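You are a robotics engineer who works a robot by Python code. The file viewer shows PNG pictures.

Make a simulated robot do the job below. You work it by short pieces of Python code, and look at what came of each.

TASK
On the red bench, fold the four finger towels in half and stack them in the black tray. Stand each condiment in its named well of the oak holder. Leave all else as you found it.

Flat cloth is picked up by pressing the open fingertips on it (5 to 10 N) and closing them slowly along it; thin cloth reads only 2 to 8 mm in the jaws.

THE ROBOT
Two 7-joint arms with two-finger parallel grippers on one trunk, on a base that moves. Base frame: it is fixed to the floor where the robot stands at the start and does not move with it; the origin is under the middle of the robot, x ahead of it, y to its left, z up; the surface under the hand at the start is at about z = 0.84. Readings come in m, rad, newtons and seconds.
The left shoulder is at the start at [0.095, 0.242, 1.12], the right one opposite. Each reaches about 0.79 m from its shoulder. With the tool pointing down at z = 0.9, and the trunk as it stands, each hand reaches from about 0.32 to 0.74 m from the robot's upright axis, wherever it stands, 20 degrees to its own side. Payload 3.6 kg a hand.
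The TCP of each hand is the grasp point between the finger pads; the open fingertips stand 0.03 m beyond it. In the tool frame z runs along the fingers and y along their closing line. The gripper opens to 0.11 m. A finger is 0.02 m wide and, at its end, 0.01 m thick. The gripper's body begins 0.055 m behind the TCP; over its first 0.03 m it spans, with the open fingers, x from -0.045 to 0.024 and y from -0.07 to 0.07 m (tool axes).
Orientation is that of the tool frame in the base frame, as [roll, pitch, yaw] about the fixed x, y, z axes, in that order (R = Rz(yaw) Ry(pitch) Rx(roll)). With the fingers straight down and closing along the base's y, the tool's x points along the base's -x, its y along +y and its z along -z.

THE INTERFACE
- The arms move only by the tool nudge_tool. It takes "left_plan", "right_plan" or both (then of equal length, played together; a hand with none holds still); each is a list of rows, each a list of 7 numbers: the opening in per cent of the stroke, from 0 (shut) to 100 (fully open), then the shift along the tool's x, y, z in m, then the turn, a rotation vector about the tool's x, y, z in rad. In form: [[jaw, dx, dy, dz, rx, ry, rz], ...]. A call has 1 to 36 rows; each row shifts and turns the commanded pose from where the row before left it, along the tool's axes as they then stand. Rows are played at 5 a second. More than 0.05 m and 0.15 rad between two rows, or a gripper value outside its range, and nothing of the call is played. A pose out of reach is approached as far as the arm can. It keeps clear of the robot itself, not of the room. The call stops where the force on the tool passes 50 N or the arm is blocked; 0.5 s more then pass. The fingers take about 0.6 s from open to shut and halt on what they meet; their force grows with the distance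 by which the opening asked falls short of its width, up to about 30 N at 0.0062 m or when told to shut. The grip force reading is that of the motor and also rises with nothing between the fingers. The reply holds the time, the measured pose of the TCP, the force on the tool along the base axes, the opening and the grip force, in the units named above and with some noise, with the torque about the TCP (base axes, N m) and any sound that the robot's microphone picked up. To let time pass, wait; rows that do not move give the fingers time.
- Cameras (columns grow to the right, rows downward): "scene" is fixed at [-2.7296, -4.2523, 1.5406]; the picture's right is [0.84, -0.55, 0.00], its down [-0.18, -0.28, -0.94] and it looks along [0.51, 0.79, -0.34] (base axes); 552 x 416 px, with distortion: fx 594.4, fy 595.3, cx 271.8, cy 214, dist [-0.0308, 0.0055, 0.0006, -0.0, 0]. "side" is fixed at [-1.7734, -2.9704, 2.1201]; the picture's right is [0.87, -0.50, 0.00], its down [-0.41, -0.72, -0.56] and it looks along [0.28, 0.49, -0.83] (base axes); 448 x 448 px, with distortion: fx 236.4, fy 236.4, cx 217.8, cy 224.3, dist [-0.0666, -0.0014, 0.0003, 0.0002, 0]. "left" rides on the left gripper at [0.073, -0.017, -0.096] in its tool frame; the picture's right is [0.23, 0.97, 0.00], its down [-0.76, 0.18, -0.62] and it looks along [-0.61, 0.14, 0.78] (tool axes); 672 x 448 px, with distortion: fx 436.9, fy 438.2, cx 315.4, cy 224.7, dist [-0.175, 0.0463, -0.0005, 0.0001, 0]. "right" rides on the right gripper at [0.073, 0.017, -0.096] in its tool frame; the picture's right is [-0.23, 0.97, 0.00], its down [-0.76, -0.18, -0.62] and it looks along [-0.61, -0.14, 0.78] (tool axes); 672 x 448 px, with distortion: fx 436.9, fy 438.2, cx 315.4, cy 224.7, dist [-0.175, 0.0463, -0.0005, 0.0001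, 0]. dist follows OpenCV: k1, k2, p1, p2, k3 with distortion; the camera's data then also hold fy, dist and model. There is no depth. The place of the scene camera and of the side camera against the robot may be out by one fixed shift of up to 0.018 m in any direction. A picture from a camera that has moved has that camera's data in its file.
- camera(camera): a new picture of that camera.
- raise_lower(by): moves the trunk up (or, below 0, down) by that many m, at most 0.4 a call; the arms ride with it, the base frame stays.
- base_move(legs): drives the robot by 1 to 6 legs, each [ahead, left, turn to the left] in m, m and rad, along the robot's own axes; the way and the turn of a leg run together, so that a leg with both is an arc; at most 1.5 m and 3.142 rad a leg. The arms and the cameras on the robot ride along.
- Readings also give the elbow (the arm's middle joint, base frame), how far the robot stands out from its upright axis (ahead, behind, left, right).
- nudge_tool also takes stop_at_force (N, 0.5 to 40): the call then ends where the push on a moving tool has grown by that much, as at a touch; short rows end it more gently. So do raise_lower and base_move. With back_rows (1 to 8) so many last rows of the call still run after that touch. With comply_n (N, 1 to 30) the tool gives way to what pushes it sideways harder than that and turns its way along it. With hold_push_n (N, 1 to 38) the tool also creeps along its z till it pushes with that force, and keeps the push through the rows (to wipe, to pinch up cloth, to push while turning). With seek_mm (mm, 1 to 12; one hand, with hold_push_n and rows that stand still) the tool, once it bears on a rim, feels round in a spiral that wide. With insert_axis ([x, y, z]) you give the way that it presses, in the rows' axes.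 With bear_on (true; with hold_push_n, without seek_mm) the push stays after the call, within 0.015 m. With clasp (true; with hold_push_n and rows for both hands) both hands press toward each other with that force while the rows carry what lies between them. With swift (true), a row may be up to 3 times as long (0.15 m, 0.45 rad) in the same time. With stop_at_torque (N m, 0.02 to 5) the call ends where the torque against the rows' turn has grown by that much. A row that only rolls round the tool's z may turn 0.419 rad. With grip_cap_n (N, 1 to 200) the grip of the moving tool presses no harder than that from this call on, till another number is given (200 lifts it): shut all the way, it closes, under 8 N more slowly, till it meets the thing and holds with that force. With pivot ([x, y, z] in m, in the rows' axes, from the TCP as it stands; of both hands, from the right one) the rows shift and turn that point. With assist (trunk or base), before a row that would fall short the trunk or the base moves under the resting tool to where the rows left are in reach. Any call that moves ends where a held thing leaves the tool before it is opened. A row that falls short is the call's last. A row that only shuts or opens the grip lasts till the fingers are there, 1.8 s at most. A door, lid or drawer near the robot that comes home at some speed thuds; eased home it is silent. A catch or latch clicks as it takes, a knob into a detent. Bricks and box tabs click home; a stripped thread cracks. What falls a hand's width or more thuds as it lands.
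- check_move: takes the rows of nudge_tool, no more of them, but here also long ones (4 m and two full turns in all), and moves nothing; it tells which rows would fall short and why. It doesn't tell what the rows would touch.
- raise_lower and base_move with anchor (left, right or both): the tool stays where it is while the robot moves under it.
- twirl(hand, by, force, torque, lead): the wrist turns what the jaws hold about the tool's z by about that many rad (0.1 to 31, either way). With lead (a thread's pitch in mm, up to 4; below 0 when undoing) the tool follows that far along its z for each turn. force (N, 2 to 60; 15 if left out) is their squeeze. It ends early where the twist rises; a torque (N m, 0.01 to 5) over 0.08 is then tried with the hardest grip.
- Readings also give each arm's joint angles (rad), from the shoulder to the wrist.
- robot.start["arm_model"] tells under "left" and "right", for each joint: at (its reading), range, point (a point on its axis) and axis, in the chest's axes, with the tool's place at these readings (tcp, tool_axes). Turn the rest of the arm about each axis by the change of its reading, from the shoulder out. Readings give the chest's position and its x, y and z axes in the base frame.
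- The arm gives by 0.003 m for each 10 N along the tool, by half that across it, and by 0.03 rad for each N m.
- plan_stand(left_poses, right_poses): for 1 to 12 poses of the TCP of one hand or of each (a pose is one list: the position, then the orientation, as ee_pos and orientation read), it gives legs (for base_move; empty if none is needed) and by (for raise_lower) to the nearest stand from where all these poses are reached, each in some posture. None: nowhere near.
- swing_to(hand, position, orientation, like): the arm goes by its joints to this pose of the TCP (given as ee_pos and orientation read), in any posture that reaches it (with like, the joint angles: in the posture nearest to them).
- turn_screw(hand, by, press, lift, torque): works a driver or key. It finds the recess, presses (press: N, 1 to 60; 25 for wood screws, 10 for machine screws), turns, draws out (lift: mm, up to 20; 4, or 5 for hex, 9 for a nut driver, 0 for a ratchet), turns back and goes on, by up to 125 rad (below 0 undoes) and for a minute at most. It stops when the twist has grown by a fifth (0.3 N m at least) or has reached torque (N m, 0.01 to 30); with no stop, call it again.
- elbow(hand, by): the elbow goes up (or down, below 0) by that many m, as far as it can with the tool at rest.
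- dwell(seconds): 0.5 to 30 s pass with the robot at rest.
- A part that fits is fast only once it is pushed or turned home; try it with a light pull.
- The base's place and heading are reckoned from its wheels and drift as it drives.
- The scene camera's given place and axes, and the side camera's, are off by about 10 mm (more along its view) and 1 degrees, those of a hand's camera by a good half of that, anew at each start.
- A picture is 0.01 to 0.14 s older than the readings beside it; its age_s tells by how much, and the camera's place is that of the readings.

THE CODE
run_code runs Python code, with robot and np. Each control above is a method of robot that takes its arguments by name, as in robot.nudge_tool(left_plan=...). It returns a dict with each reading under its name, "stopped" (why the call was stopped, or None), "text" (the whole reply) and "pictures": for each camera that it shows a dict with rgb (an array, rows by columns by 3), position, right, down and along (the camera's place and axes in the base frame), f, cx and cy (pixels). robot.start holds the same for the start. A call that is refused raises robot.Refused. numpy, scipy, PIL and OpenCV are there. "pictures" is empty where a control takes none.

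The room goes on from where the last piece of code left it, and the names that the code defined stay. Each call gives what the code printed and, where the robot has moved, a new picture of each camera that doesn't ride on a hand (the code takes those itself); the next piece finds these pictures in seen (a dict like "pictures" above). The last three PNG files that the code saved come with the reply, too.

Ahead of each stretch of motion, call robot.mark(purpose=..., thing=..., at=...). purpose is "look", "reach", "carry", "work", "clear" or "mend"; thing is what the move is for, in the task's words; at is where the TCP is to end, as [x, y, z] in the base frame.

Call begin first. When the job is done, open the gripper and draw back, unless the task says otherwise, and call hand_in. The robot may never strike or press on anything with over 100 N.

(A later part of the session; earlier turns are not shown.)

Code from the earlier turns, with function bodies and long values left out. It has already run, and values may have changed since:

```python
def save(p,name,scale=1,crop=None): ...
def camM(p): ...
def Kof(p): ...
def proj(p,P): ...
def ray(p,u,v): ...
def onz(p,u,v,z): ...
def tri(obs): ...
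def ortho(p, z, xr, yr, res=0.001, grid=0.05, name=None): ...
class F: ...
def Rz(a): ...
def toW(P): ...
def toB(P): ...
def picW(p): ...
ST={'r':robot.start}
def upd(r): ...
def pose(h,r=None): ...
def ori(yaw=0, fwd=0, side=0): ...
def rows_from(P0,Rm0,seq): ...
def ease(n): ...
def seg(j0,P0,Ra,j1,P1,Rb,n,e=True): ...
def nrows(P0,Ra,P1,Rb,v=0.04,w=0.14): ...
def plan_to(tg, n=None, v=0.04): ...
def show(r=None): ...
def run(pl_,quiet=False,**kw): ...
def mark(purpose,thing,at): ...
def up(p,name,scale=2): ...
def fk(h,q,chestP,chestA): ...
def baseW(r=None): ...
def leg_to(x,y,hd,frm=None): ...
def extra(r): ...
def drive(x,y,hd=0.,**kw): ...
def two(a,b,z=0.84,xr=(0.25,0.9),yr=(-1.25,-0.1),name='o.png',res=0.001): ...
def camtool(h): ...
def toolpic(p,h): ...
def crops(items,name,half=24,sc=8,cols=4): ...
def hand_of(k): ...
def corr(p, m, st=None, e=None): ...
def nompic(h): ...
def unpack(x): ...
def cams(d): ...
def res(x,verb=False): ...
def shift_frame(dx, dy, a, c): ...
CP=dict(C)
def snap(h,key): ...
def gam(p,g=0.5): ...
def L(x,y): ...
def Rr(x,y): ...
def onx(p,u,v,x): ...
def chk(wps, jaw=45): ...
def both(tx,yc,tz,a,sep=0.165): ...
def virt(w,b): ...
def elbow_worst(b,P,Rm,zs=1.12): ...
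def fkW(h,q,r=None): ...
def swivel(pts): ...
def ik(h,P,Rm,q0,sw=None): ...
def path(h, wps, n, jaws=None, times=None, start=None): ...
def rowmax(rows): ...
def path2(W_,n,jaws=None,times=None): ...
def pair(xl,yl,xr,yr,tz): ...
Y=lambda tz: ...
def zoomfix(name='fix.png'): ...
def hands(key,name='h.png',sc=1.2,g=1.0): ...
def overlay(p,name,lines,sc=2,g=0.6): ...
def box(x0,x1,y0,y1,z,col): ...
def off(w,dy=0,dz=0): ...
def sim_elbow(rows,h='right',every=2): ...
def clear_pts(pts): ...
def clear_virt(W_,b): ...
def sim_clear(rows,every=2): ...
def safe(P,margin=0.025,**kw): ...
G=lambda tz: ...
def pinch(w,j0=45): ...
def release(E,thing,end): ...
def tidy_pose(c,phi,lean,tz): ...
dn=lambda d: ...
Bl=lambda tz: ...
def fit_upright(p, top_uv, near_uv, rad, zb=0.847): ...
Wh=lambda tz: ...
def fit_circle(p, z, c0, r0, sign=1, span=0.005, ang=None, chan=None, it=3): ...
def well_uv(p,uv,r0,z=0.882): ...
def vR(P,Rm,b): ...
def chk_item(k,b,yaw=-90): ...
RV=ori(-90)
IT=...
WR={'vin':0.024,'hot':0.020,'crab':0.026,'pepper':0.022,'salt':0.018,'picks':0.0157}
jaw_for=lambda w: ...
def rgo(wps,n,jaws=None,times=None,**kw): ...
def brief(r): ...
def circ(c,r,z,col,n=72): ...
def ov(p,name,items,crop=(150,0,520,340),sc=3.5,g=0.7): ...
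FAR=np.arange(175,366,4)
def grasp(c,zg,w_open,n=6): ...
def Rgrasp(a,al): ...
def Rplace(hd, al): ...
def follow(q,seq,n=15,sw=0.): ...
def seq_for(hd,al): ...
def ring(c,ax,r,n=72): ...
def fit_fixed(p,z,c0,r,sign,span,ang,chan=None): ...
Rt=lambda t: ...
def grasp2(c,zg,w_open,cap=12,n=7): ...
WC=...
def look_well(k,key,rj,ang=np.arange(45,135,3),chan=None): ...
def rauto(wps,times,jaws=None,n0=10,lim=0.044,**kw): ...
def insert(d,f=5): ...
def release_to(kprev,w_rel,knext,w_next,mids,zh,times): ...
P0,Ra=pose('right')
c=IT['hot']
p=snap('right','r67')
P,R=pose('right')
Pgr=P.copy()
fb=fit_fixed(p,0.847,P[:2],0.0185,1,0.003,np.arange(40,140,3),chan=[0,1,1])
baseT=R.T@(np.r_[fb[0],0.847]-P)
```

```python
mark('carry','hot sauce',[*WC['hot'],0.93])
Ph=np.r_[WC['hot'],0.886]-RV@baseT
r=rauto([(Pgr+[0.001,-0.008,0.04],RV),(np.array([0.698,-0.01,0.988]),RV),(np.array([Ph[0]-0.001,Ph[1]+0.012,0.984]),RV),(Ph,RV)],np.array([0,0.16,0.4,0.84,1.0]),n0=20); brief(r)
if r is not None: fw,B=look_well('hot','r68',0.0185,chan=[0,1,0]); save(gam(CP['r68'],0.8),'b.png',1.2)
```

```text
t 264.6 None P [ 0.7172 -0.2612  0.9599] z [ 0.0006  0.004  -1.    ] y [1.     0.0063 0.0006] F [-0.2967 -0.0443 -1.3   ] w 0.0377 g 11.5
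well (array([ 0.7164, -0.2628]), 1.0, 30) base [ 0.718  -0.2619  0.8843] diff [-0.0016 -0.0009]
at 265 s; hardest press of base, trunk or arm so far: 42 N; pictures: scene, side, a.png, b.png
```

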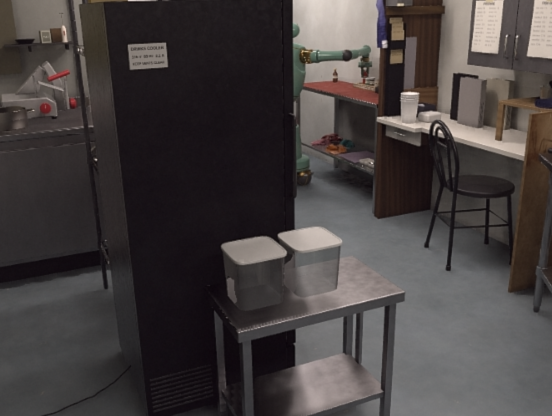

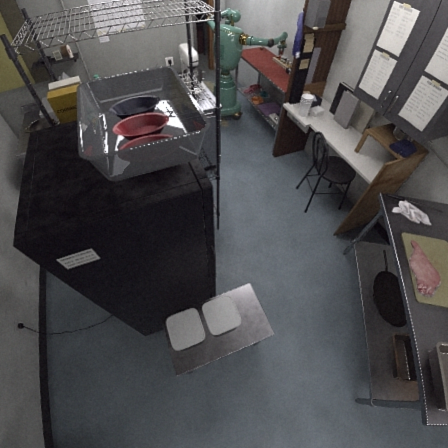

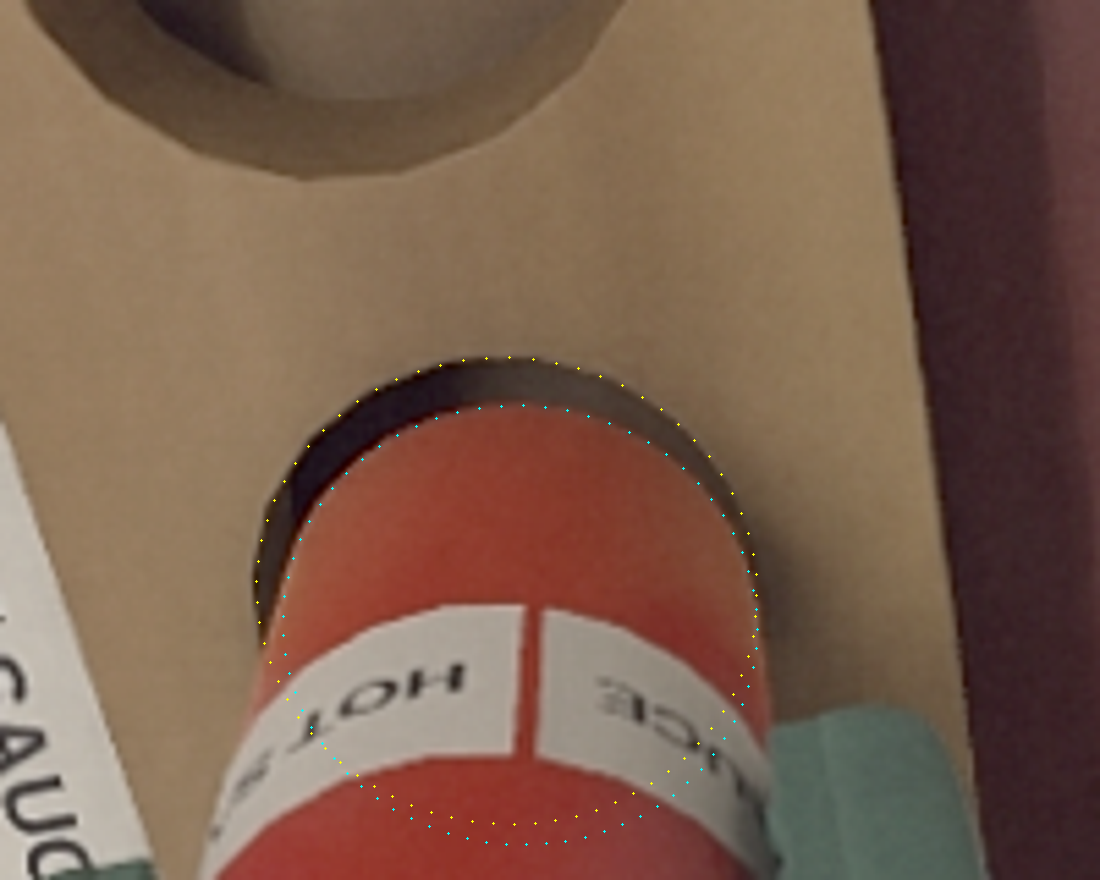

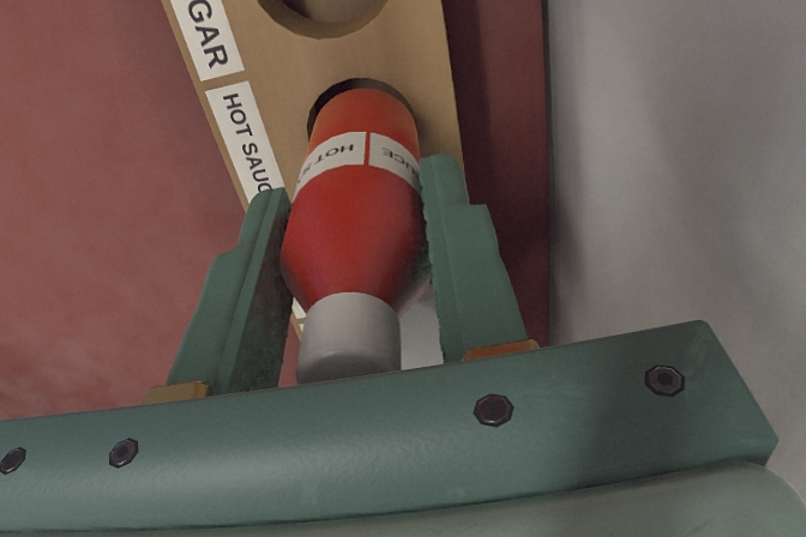

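```python
fv=fit_circle(CP['r68'],0.875,WC['vin'],0.0244,1,0.002,ang=np.arange(-135,-45,2)); print('vin well',fv, fit_fixed(CP['r68'],0.875,WC['vin'],0.0244,1,0.002,np.arange(-135,-45,2)))
r,B=insert((-0.0015,-0.0009))
p=snap('right','r69'); save(gam(p,0.8),'a.png',1.2)
```

```text
vin well (array([ 0.717 , -0.2028]), np.float64(0.024500653340124707), 1.0, 45) (array([ 0.717 , -0.2029]), 1.0, 45)
t 267.0 stopped in row 9 (right hand): the force on the tool changed by as much as was asked; the commanded pose now lies on the row's line, as far along as the tool got P [ 0.7156 -0.2624  0.9296] z [ 0.0016  0.004  -1.    ] y [1.     0.0063 0.0016] F [ 0.1284 -0.183  -0.8   ] w 0.0377 g 11.8
  >> ["stopped in row 9 (right hand): the force on the tool changed by as much as was asked; the commanded pose now lies on the row's line, as far along as the tool got"]
base [ 0.7165 -0.2631  0.854 ]
at 267 s; hardest press of base, trunk or arm so far: 42 N; pictures: scene, side, a.png
```

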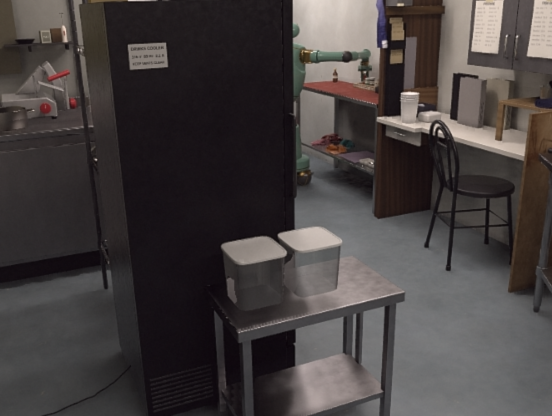

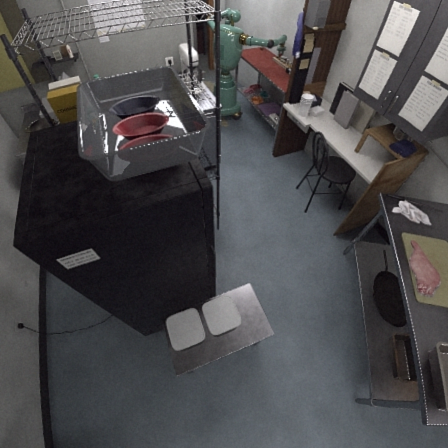

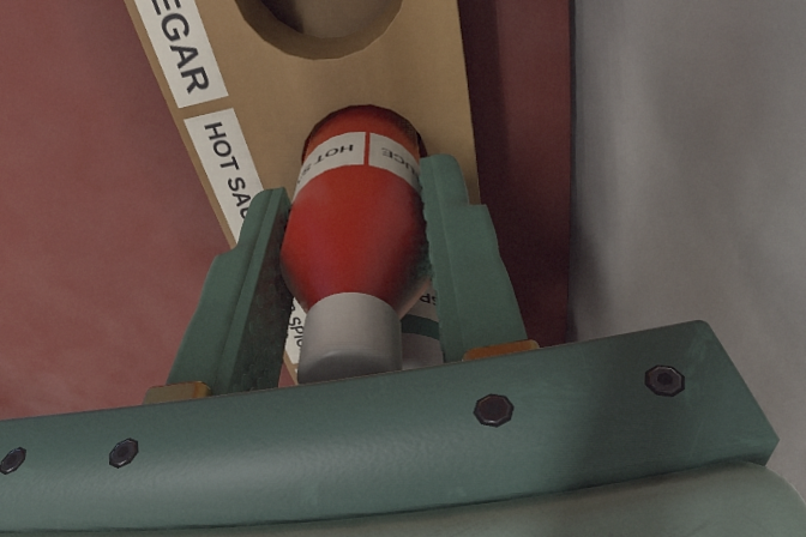

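```python
WC['vin']=np.array([0.717,-0.2029]); WR['vin']=0.0244; IT['vin']=(0.7045,0.2068,0.966,0.0225)
P0,Ra=pose('right')
r=release_to('hot',0.054,'vin',0.065,[P0+[0,0.002,0.07],(0.713,-0.17,1.026),(0.705,0.15,1.026)],1.02,[0,0.24,0.43,0.87,1.0])
p=snap('right','r70'); save(gam(p,0.8),'b.png',1.2)
c=IT['vin']
fb=fit_fixed(p,0.847,c[:2],0.0225,1,0.004,np.arange(30,150,3),chan=[0.5,0,1]); print('base',fb)
for zt in (0.964,0.968): print(zt,fit_circle(p,zt,c[:2],0.012,-1,0.004,ang=FAR,chan=[0,1,1]))
ov(p,'a.png',[circ(fb[0],0.0225,0.847,'cyan'),circ(fb[0],0.0225,0.924,'lime'),circ(fb[0],0.012,0.966,'magenta')],crop=(210,0,410,180),sc=4)
```

```text
t 267.6 None P [ 0.7152 -0.2626  0.9295] z [ 0.0016  0.004  -1.    ] y [1.     0.0063 0.0016] F [ 0.0443 -0.2967 -0.1   ] w 0.0535 g 0.1
t 272.9 None P [0.7059 0.2071 1.02  ] z [-0.0066  0.     -1.    ] y [ 1.     -0.0017 -0.0066] F [-0.1535 -0.3262  0.    ] w 0.0655 g 0.0
base (array([0.7047, 0.2088]), 1.0, 40)
0.964 (array([0.7049, 0.2064]), np.float64(0.010183714887702752), 0.9791666666666666, 48)
0.968 (array([0.7056, 0.2083]), np.float64(0.00991934139750074), 0.9791666666666666, 48)
at 273 s; hardest press of base, trunk or arm so far: 42 N; pictures: scene, side, b.png, a.png
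```

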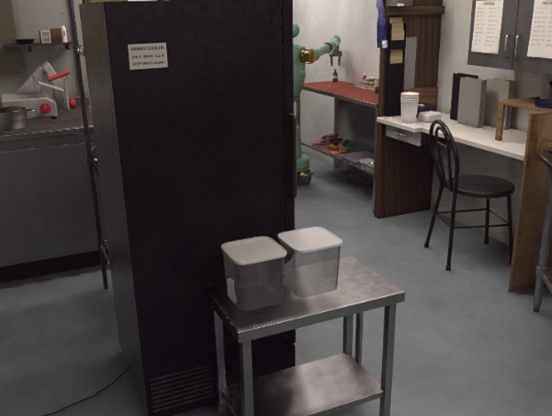

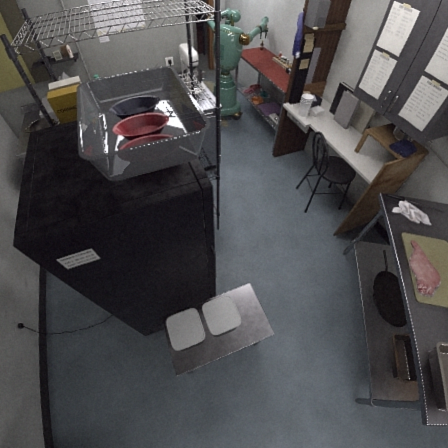

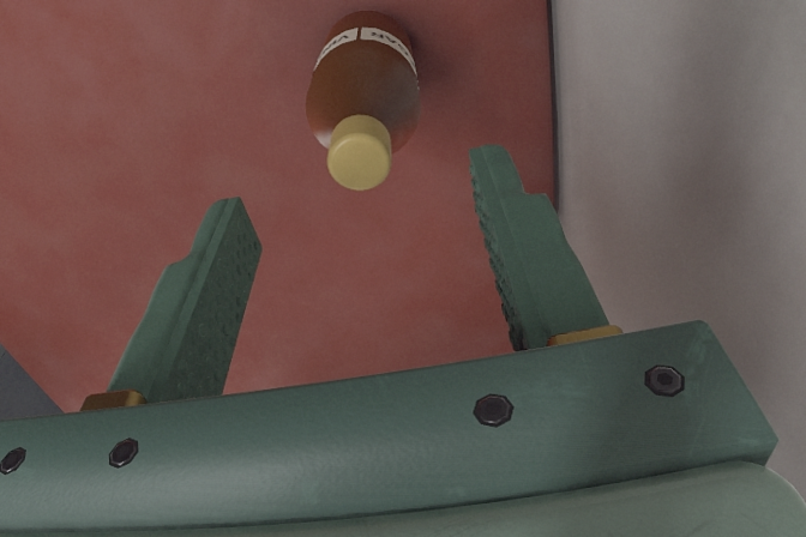

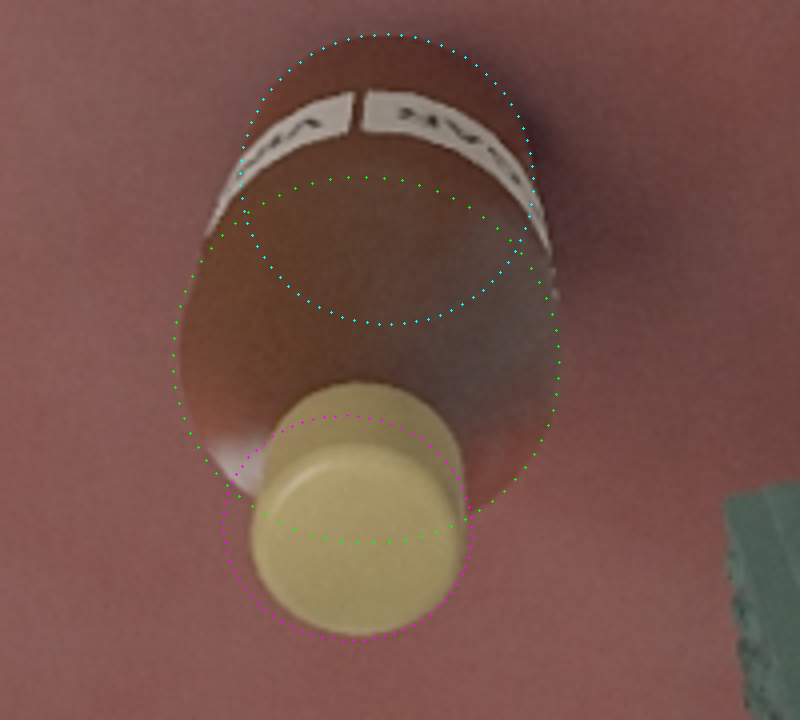

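```python
r=grasp2((0.7048,0.2087),0.927,0.063,cap=14,n=9)
p=snap('right','r71'); P,R=pose('right'); Pgr=P.copy()
fb=fit_fixed(p,0.847,P[:2],0.0225,1,0.003,np.arange(40,140,3),chan=[0.5,0,1]); print('base',fb,fb[0]-P[:2])
baseT=R.T@(np.r_[fb[0],0.847]-P); print(baseT)
ov(p,'a.png',[circ(fb[0],0.0225,0.847,'cyan'),circ(fb[0],0.0225,0.92,'lime')],crop=(180,30,430,330),sc=3)
```

```text
t 275.0 None P [0.7046 0.209  0.9265] z [ 0.0036 -0.002  -1.    ] y [ 1.     -0.0016  0.0036] F [-0.1535 -0.3262 -0.2   ] w 0.0624 g 0.1
t 276.6 None P [0.7057 0.2091 0.9265] z [ 0.0016 -0.005  -1.    ] y [ 1.     -0.0036  0.0016] F [ 0.093  -1.3005 -0.2   ] w 0.0454 g 12.4
base (array([0.7056, 0.2088]), 1.0, 34) [-0.0001 -0.0002]
[ 0.0002 -0.0002  0.0795]
at 277 s; hardest press of base, trunk or arm so far: 42 N; pictures: scene, side, a.png
```

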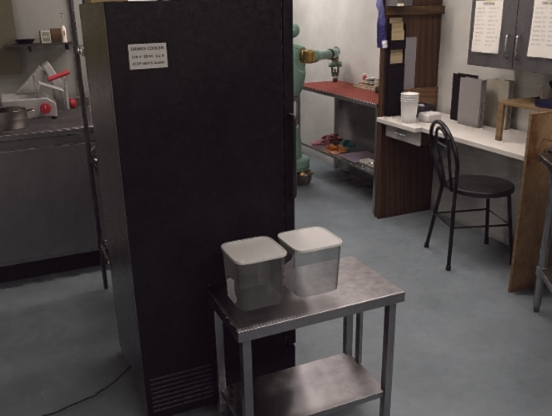

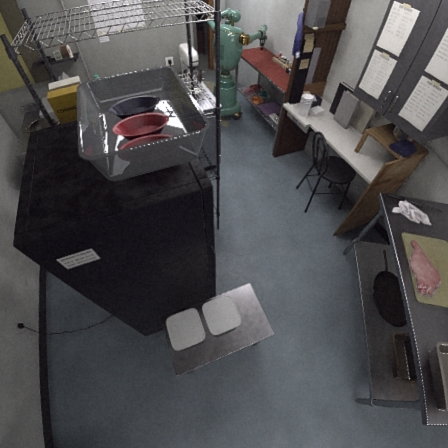

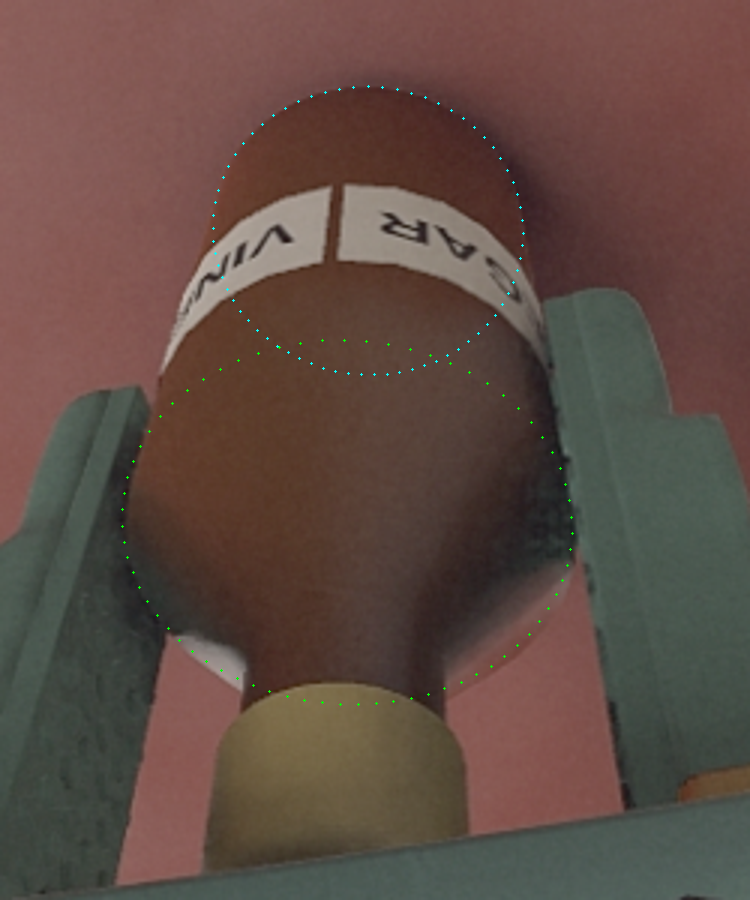

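```python
mark('carry','vinegar',[*WC['vin'],0.934])
Ph=np.r_[WC['vin'],0.886]-RV@baseT
r=rauto([(Pgr+[0.0,-0.008,0.04],RV),(np.array([0.709,0.07,0.992]),RV),(np.array([Ph[0]-0.001,Ph[1]+0.012,0.987]),RV),(Ph,RV)],np.array([0,0.16,0.4,0.84,1.0]),n0=21); brief(r)
if r is not None: fw,B=look_well('vin','r72',0.0225,ang=np.arange(60,140,2)); save(gam(CP['r72'],0.8),'b.png',1.2)
```

```text
t 281.3 None P [ 0.7179 -0.2039  0.9636] z [ 0.0036  0.005  -1.    ] y [1.     0.0053 0.0036] F [-0.0546 -0.3115 -2.1   ] w 0.0454 g 12.1
well (array([ 0.7172, -0.2031]), 1.0, 40) base [ 0.7179 -0.2033  0.8841] diff [-0.0007  0.0002]
at 281 s; hardest press of base, trunk or arm so far: 42 N; pictures: scene, side, a.png, b.png
```

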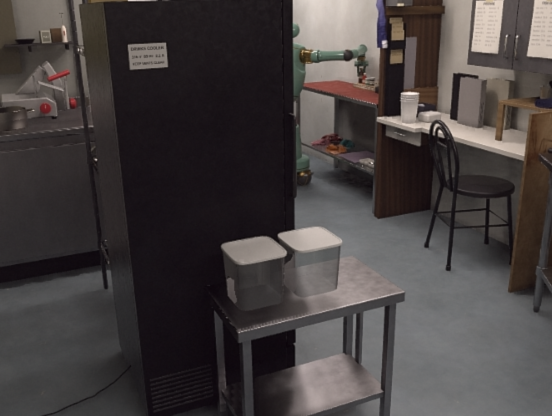

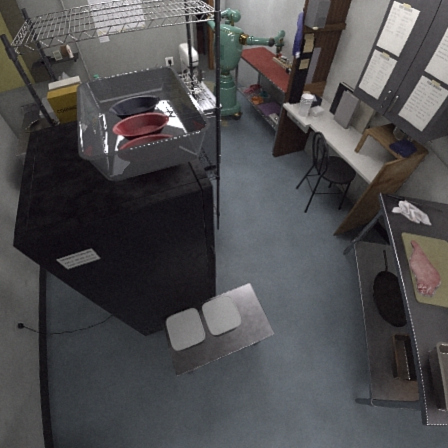

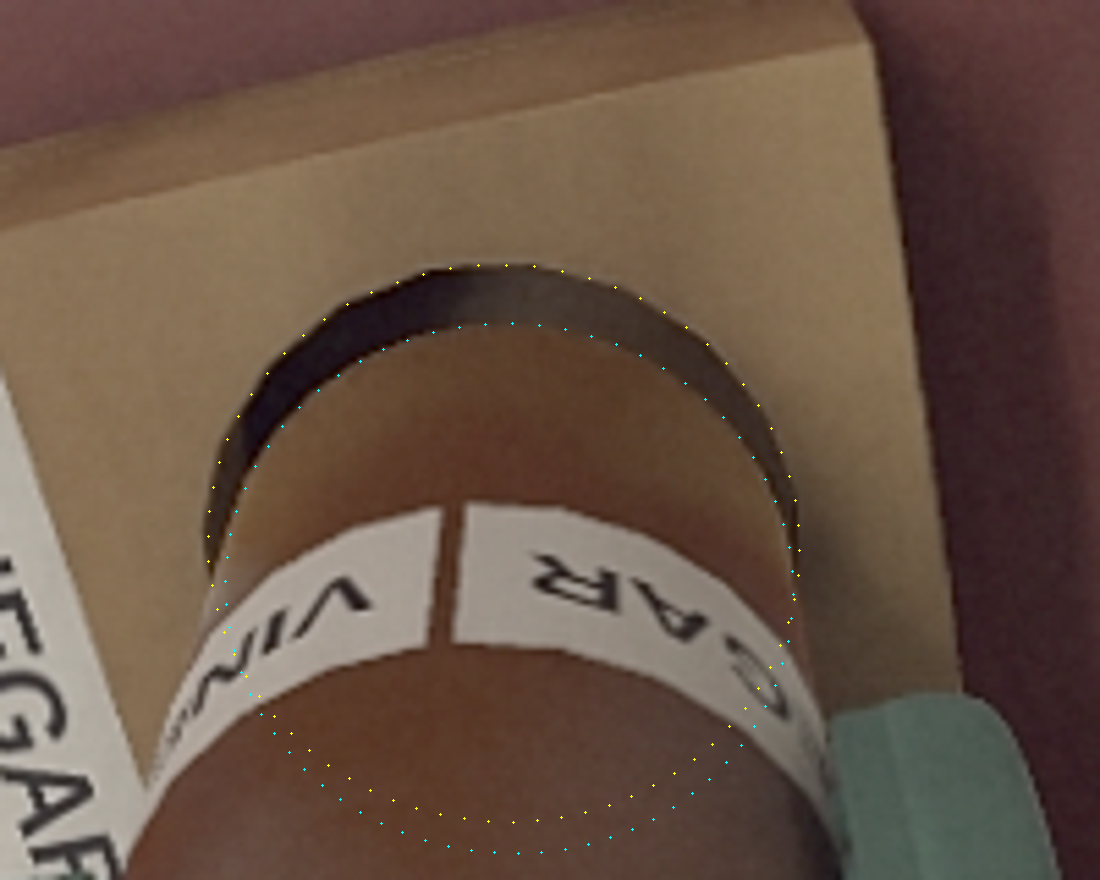

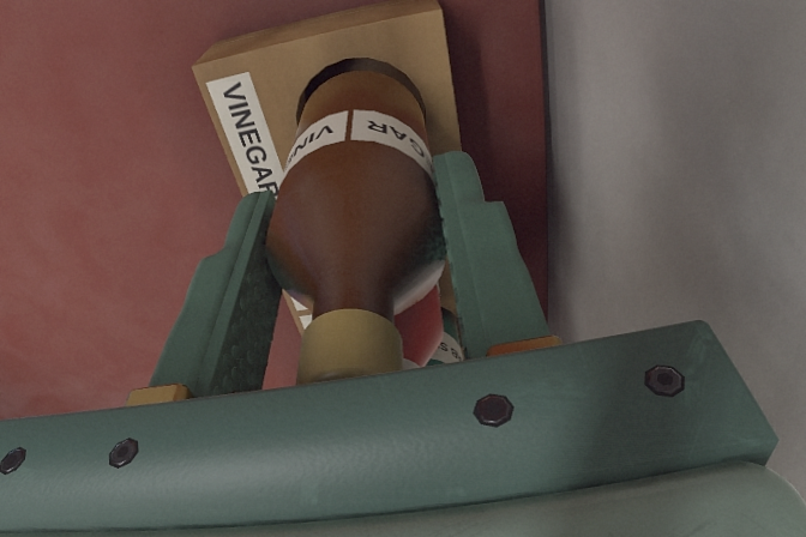

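```python
r,B=insert((-0.0006,0.0002))
p=snap('right','r73'); save(gam(p,0.8),'a.png',1.2)
print(pose('left'), ST['r']['left_grip_width'])
p=snap('left','l73'); save(gam(p,0.8),'b.png',1.2)
```

```text
t 283.7 stopped in row 9 (right hand): the force on the tool changed by as much as was asked; the commanded pose now lies on the row's line, as far along as the tool got P [ 0.7173 -0.2028  0.9344] z [ 0.0046  0.005  -1.    ] y [1.     0.0053 0.0046] F [-0.2967 -0.0443 -0.8   ] w 0.0454 g 11.7
  >> ["stopped in row 9 (right hand): the force on the tool changed by as much as was asked; the commanded pose now lies on the row's line, as far along as the tool got"]
base [ 0.7174 -0.2023  0.8549]
(array([0.3293, 0.5611, 1.0695]), array([[-0.6275,  0.7786, -0.0044],
       [ 0.7786,  0.6275, -0.0035],
       [ 0.    , -0.0056, -1.    ]])) 0.0211
at 284 s; hardest press of base, trunk or arm so far: 42 N; pictures: scene, side, a.png, b.png
```

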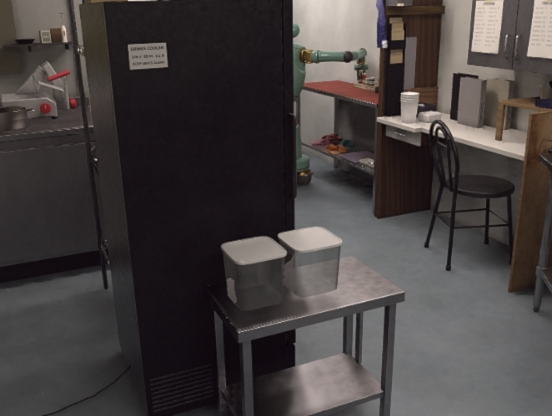

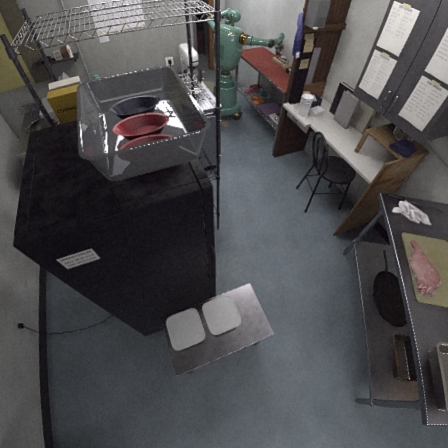

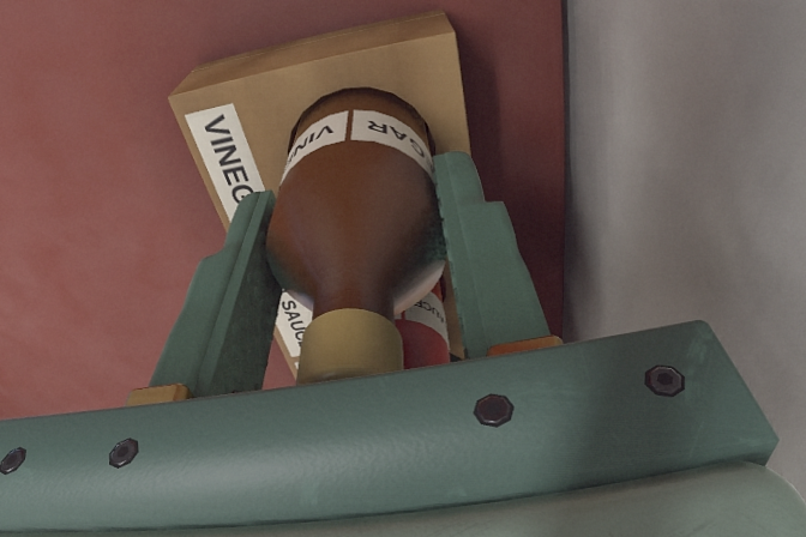

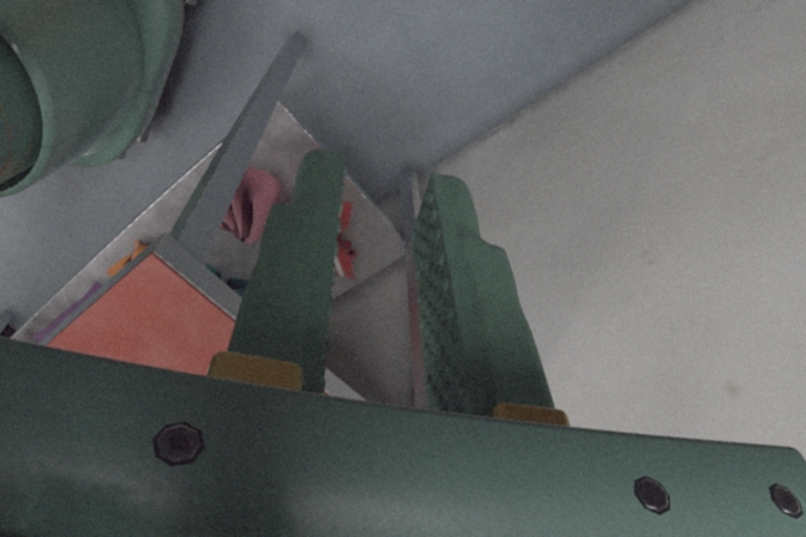

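```python
P0,Ra=pose('right')
Pend=np.array([0.56,-0.27,1.17]); Rend=ori(-90,0,-10)
mark('clear','vinegar',Pend)
r=run({'right_plan':[[jaw_for(0.062),0,0,0,0,0,0]]},quiet=True); brief(r)
rows=path('right',[(P0+[0,0.001,0.08],RV),(np.array([0.655,-0.20,1.09]),RV)],11,[jaw_for(0.064),80],np.array([0,0.5,1.0]))
L=[[float(j),0,0,0,0,0,0] for j in np.linspace(25,68,len(rows))]
print(rowmax(rows))
r=safe({'right_plan':rows,'left_plan':L},quiet=True); brief(r)
p=snap('right','r74'); save(gam(p,0.8),'a.png',1.5)
if r is not None:
    r=rauto([(Pend,Rend)],np.array([0,1.0]),[100],n0=8); brief(r)
    p=snap('right','r75'); save(gam(p,0.8),'b.png',1.8)
print(ST['r']['left_grip_width'],ST['r']['left_wrist_force'])
```

```text
t 284.3 None P [ 0.7171 -0.2031  0.9343] z [ 0.0036  0.005  -1.    ] y [1.     0.0033 0.0036] F [-0.2524 -0.341  -0.4   ] w 0.0624 g 0.0
(0.021, 0.0017)
t 286.9 None P [ 0.6545 -0.1995  1.09  ] z [ 0.0056  0.001  -1.    ] y [ 1.     -0.0017  0.0056] F [-0.4355 -0.4694 -0.3   ] w 0.0883 g 0.1
NOT RUN: right hand would fall short: row 6, 7, 8 (row 6: joint 1, 6 at its end (1 is at the shoulder); short by 0.017 m and 0.017 rad; another posture of the arm reaches the last pose; with assist the robot looks for a place from which the rows are in reach)
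0.0746 [0.3, -0.1, 0.3]
at 287 s; hardest press of base, trunk or arm so far: 42 N; pictures: scene, side, a.png, b.png
```

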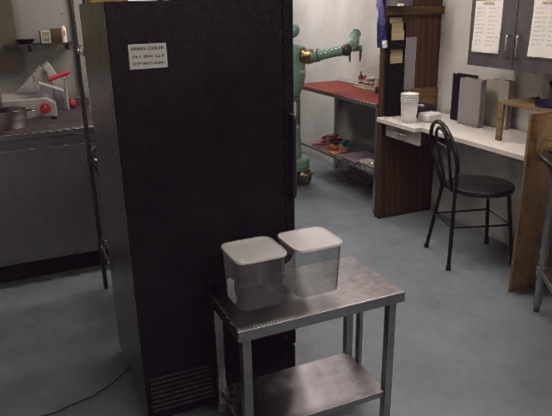

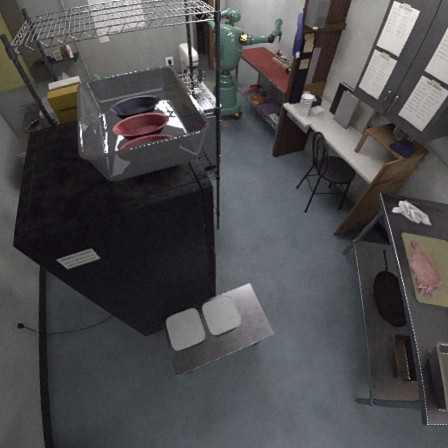

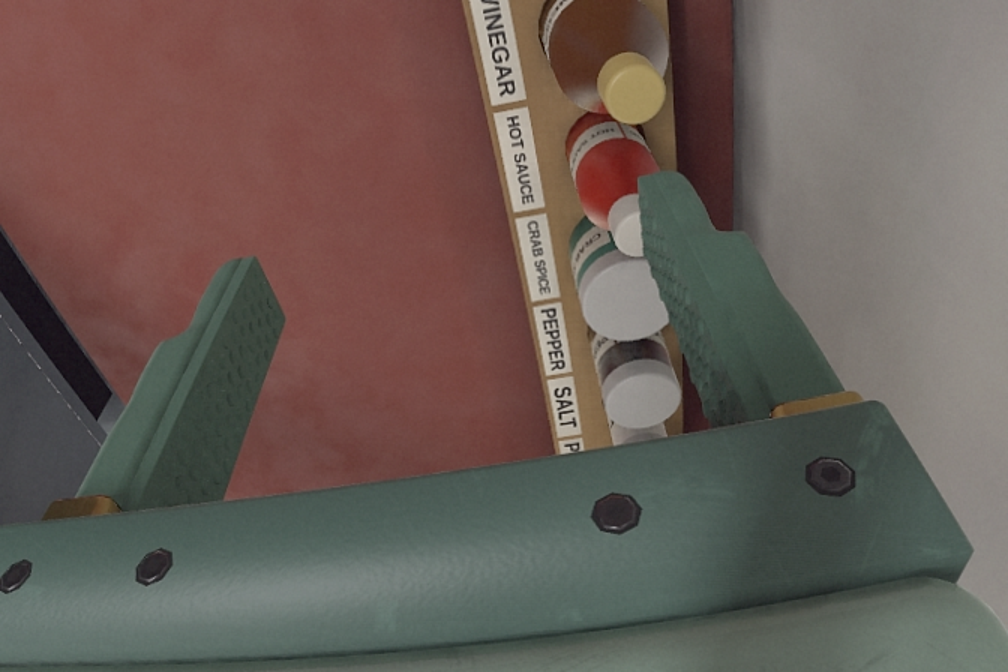

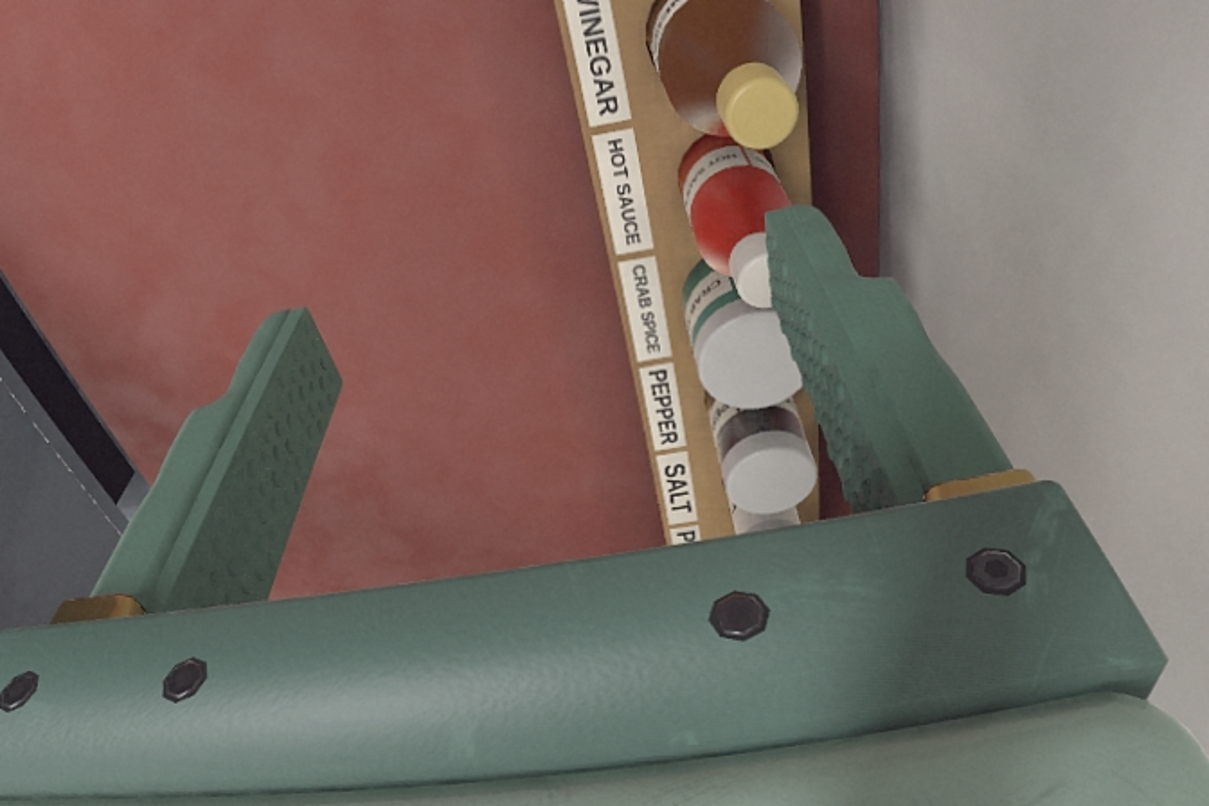

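```python
Pend=np.array([0.57,-0.29,1.12]); Rend=ori(-90,8,-20)
mark('clear','vinegar',Pend)
r=rauto([(Pend,Rend)],np.array([0,1.0]),[100],n0=8); brief(r)
p=snap('right','r75'); save(gam(p,0.8),'b.png',1.8)
```

```text
NOT RUN: right hand would fall short: row 6, 7, 8 (row 6: joint 1, 6 at its end (1 is at the shoulder); short by 0.009 m and 0.017 rad; another posture of the arm reaches the last pose; with assist the robot looks for a place from which the rows are in reach)
at 287 s; hardest press of base, trunk or arm so far: 42 N; pictures: scene, side, b.png
```

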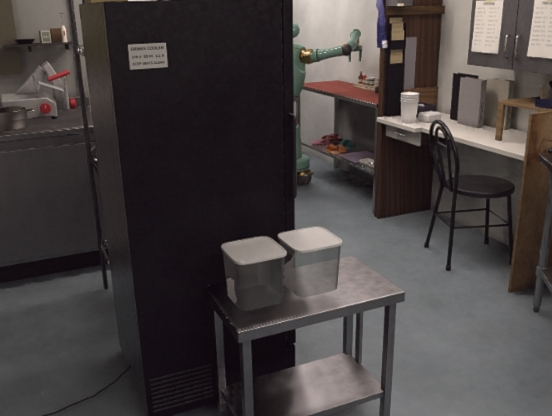

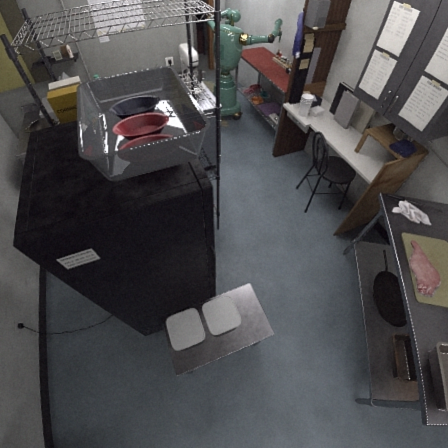

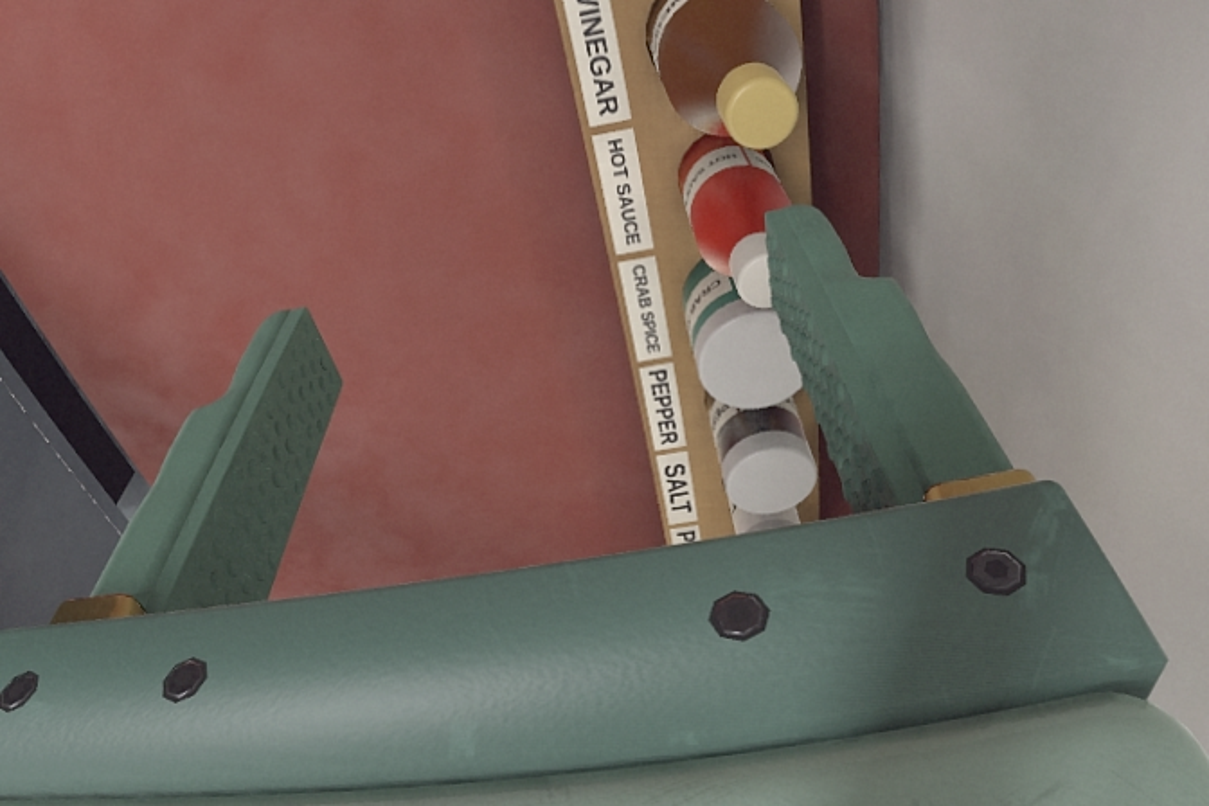

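```python
cands=[((0.58,-0.36,1.10),(-90,15,-10)),((0.58,-0.38,1.09),(-90,18,-8)),((0.59,-0.42,1.09),(-90,18,0)),((0.60,-0.45,1.08),(-90,15,0))]
for Pe,o in cands:
    rows=path('right',[(np.array(Pe),ori(*o))],10,[100],np.array([0,1.0])); t=robot.check_move(right_plan=rows)['text']; print(Pe,o,t[:110])
    if t.startswith('every'):
        mark('clear','vinegar',Pe); r=rauto([(np.array(Pe),ori(*o))],np.array([0,1.0]),[100],n0=9); brief(r); break
p=snap('right','r75'); save(gam(p,0.8),'b.png',1.8)
```

```text
(0.58, -0.36, 1.1) (-90, 15, -10) every row is in reach
t 289.5 None P [ 0.5811 -0.3603  1.1009] z [ 0.2453 -0.1743 -0.9537] y [0.9687 0.0054 0.2482] F [ 0.3558 -0.3513 -0.1   ] w 0.1099 g 0.0
at 289 s; hardest press of base, trunk or arm so far: 42 N; pictures: scene, side, b.png
```

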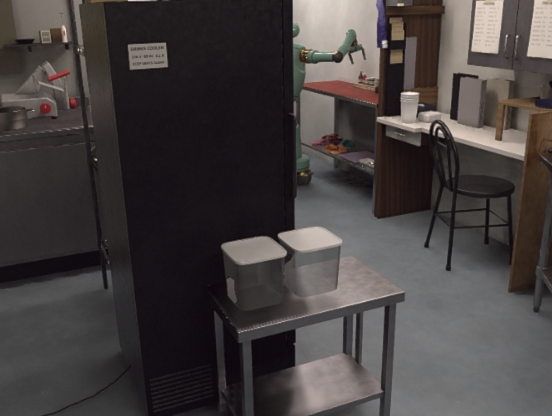

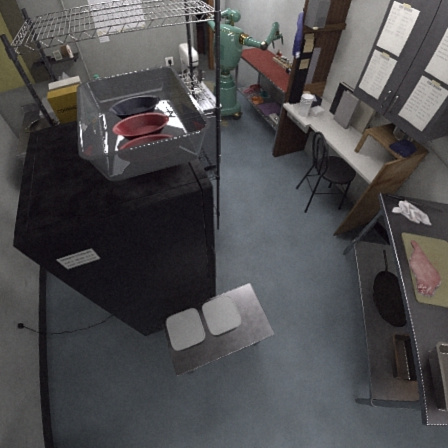

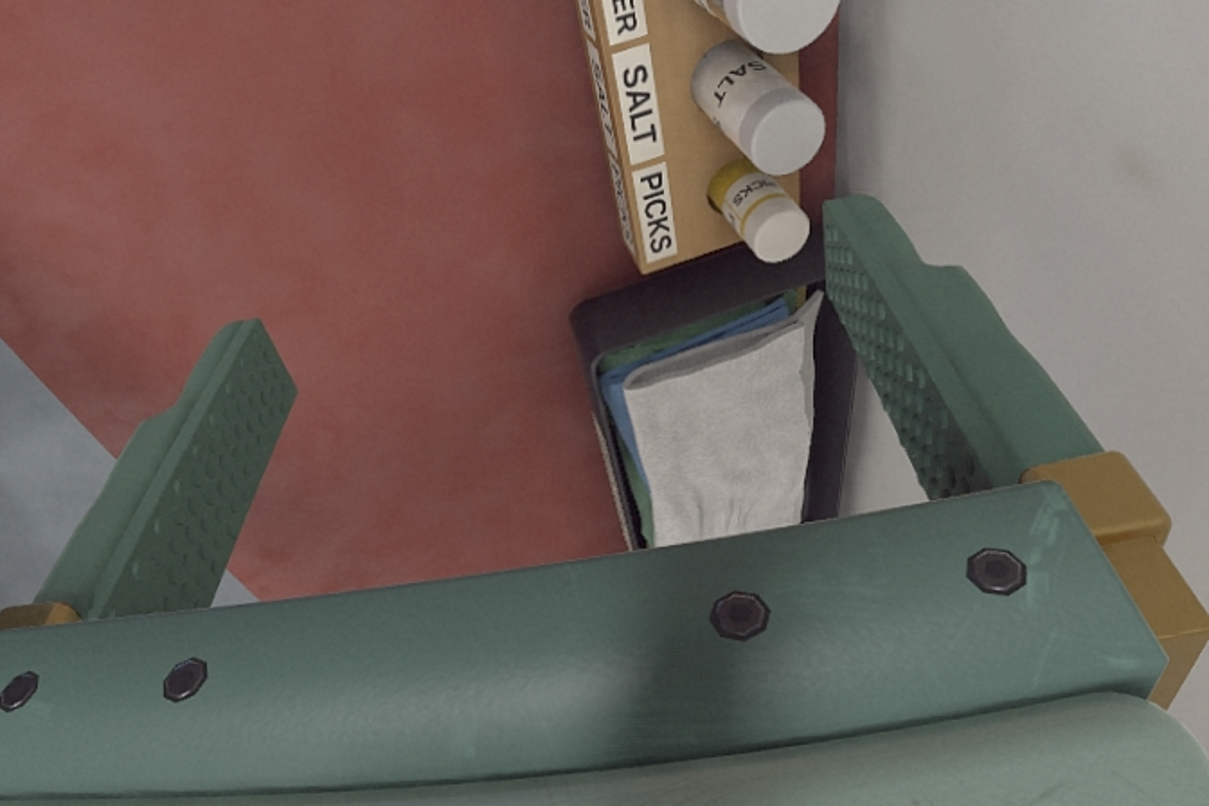

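Request:
hand_in()

```text
Handed in.
```

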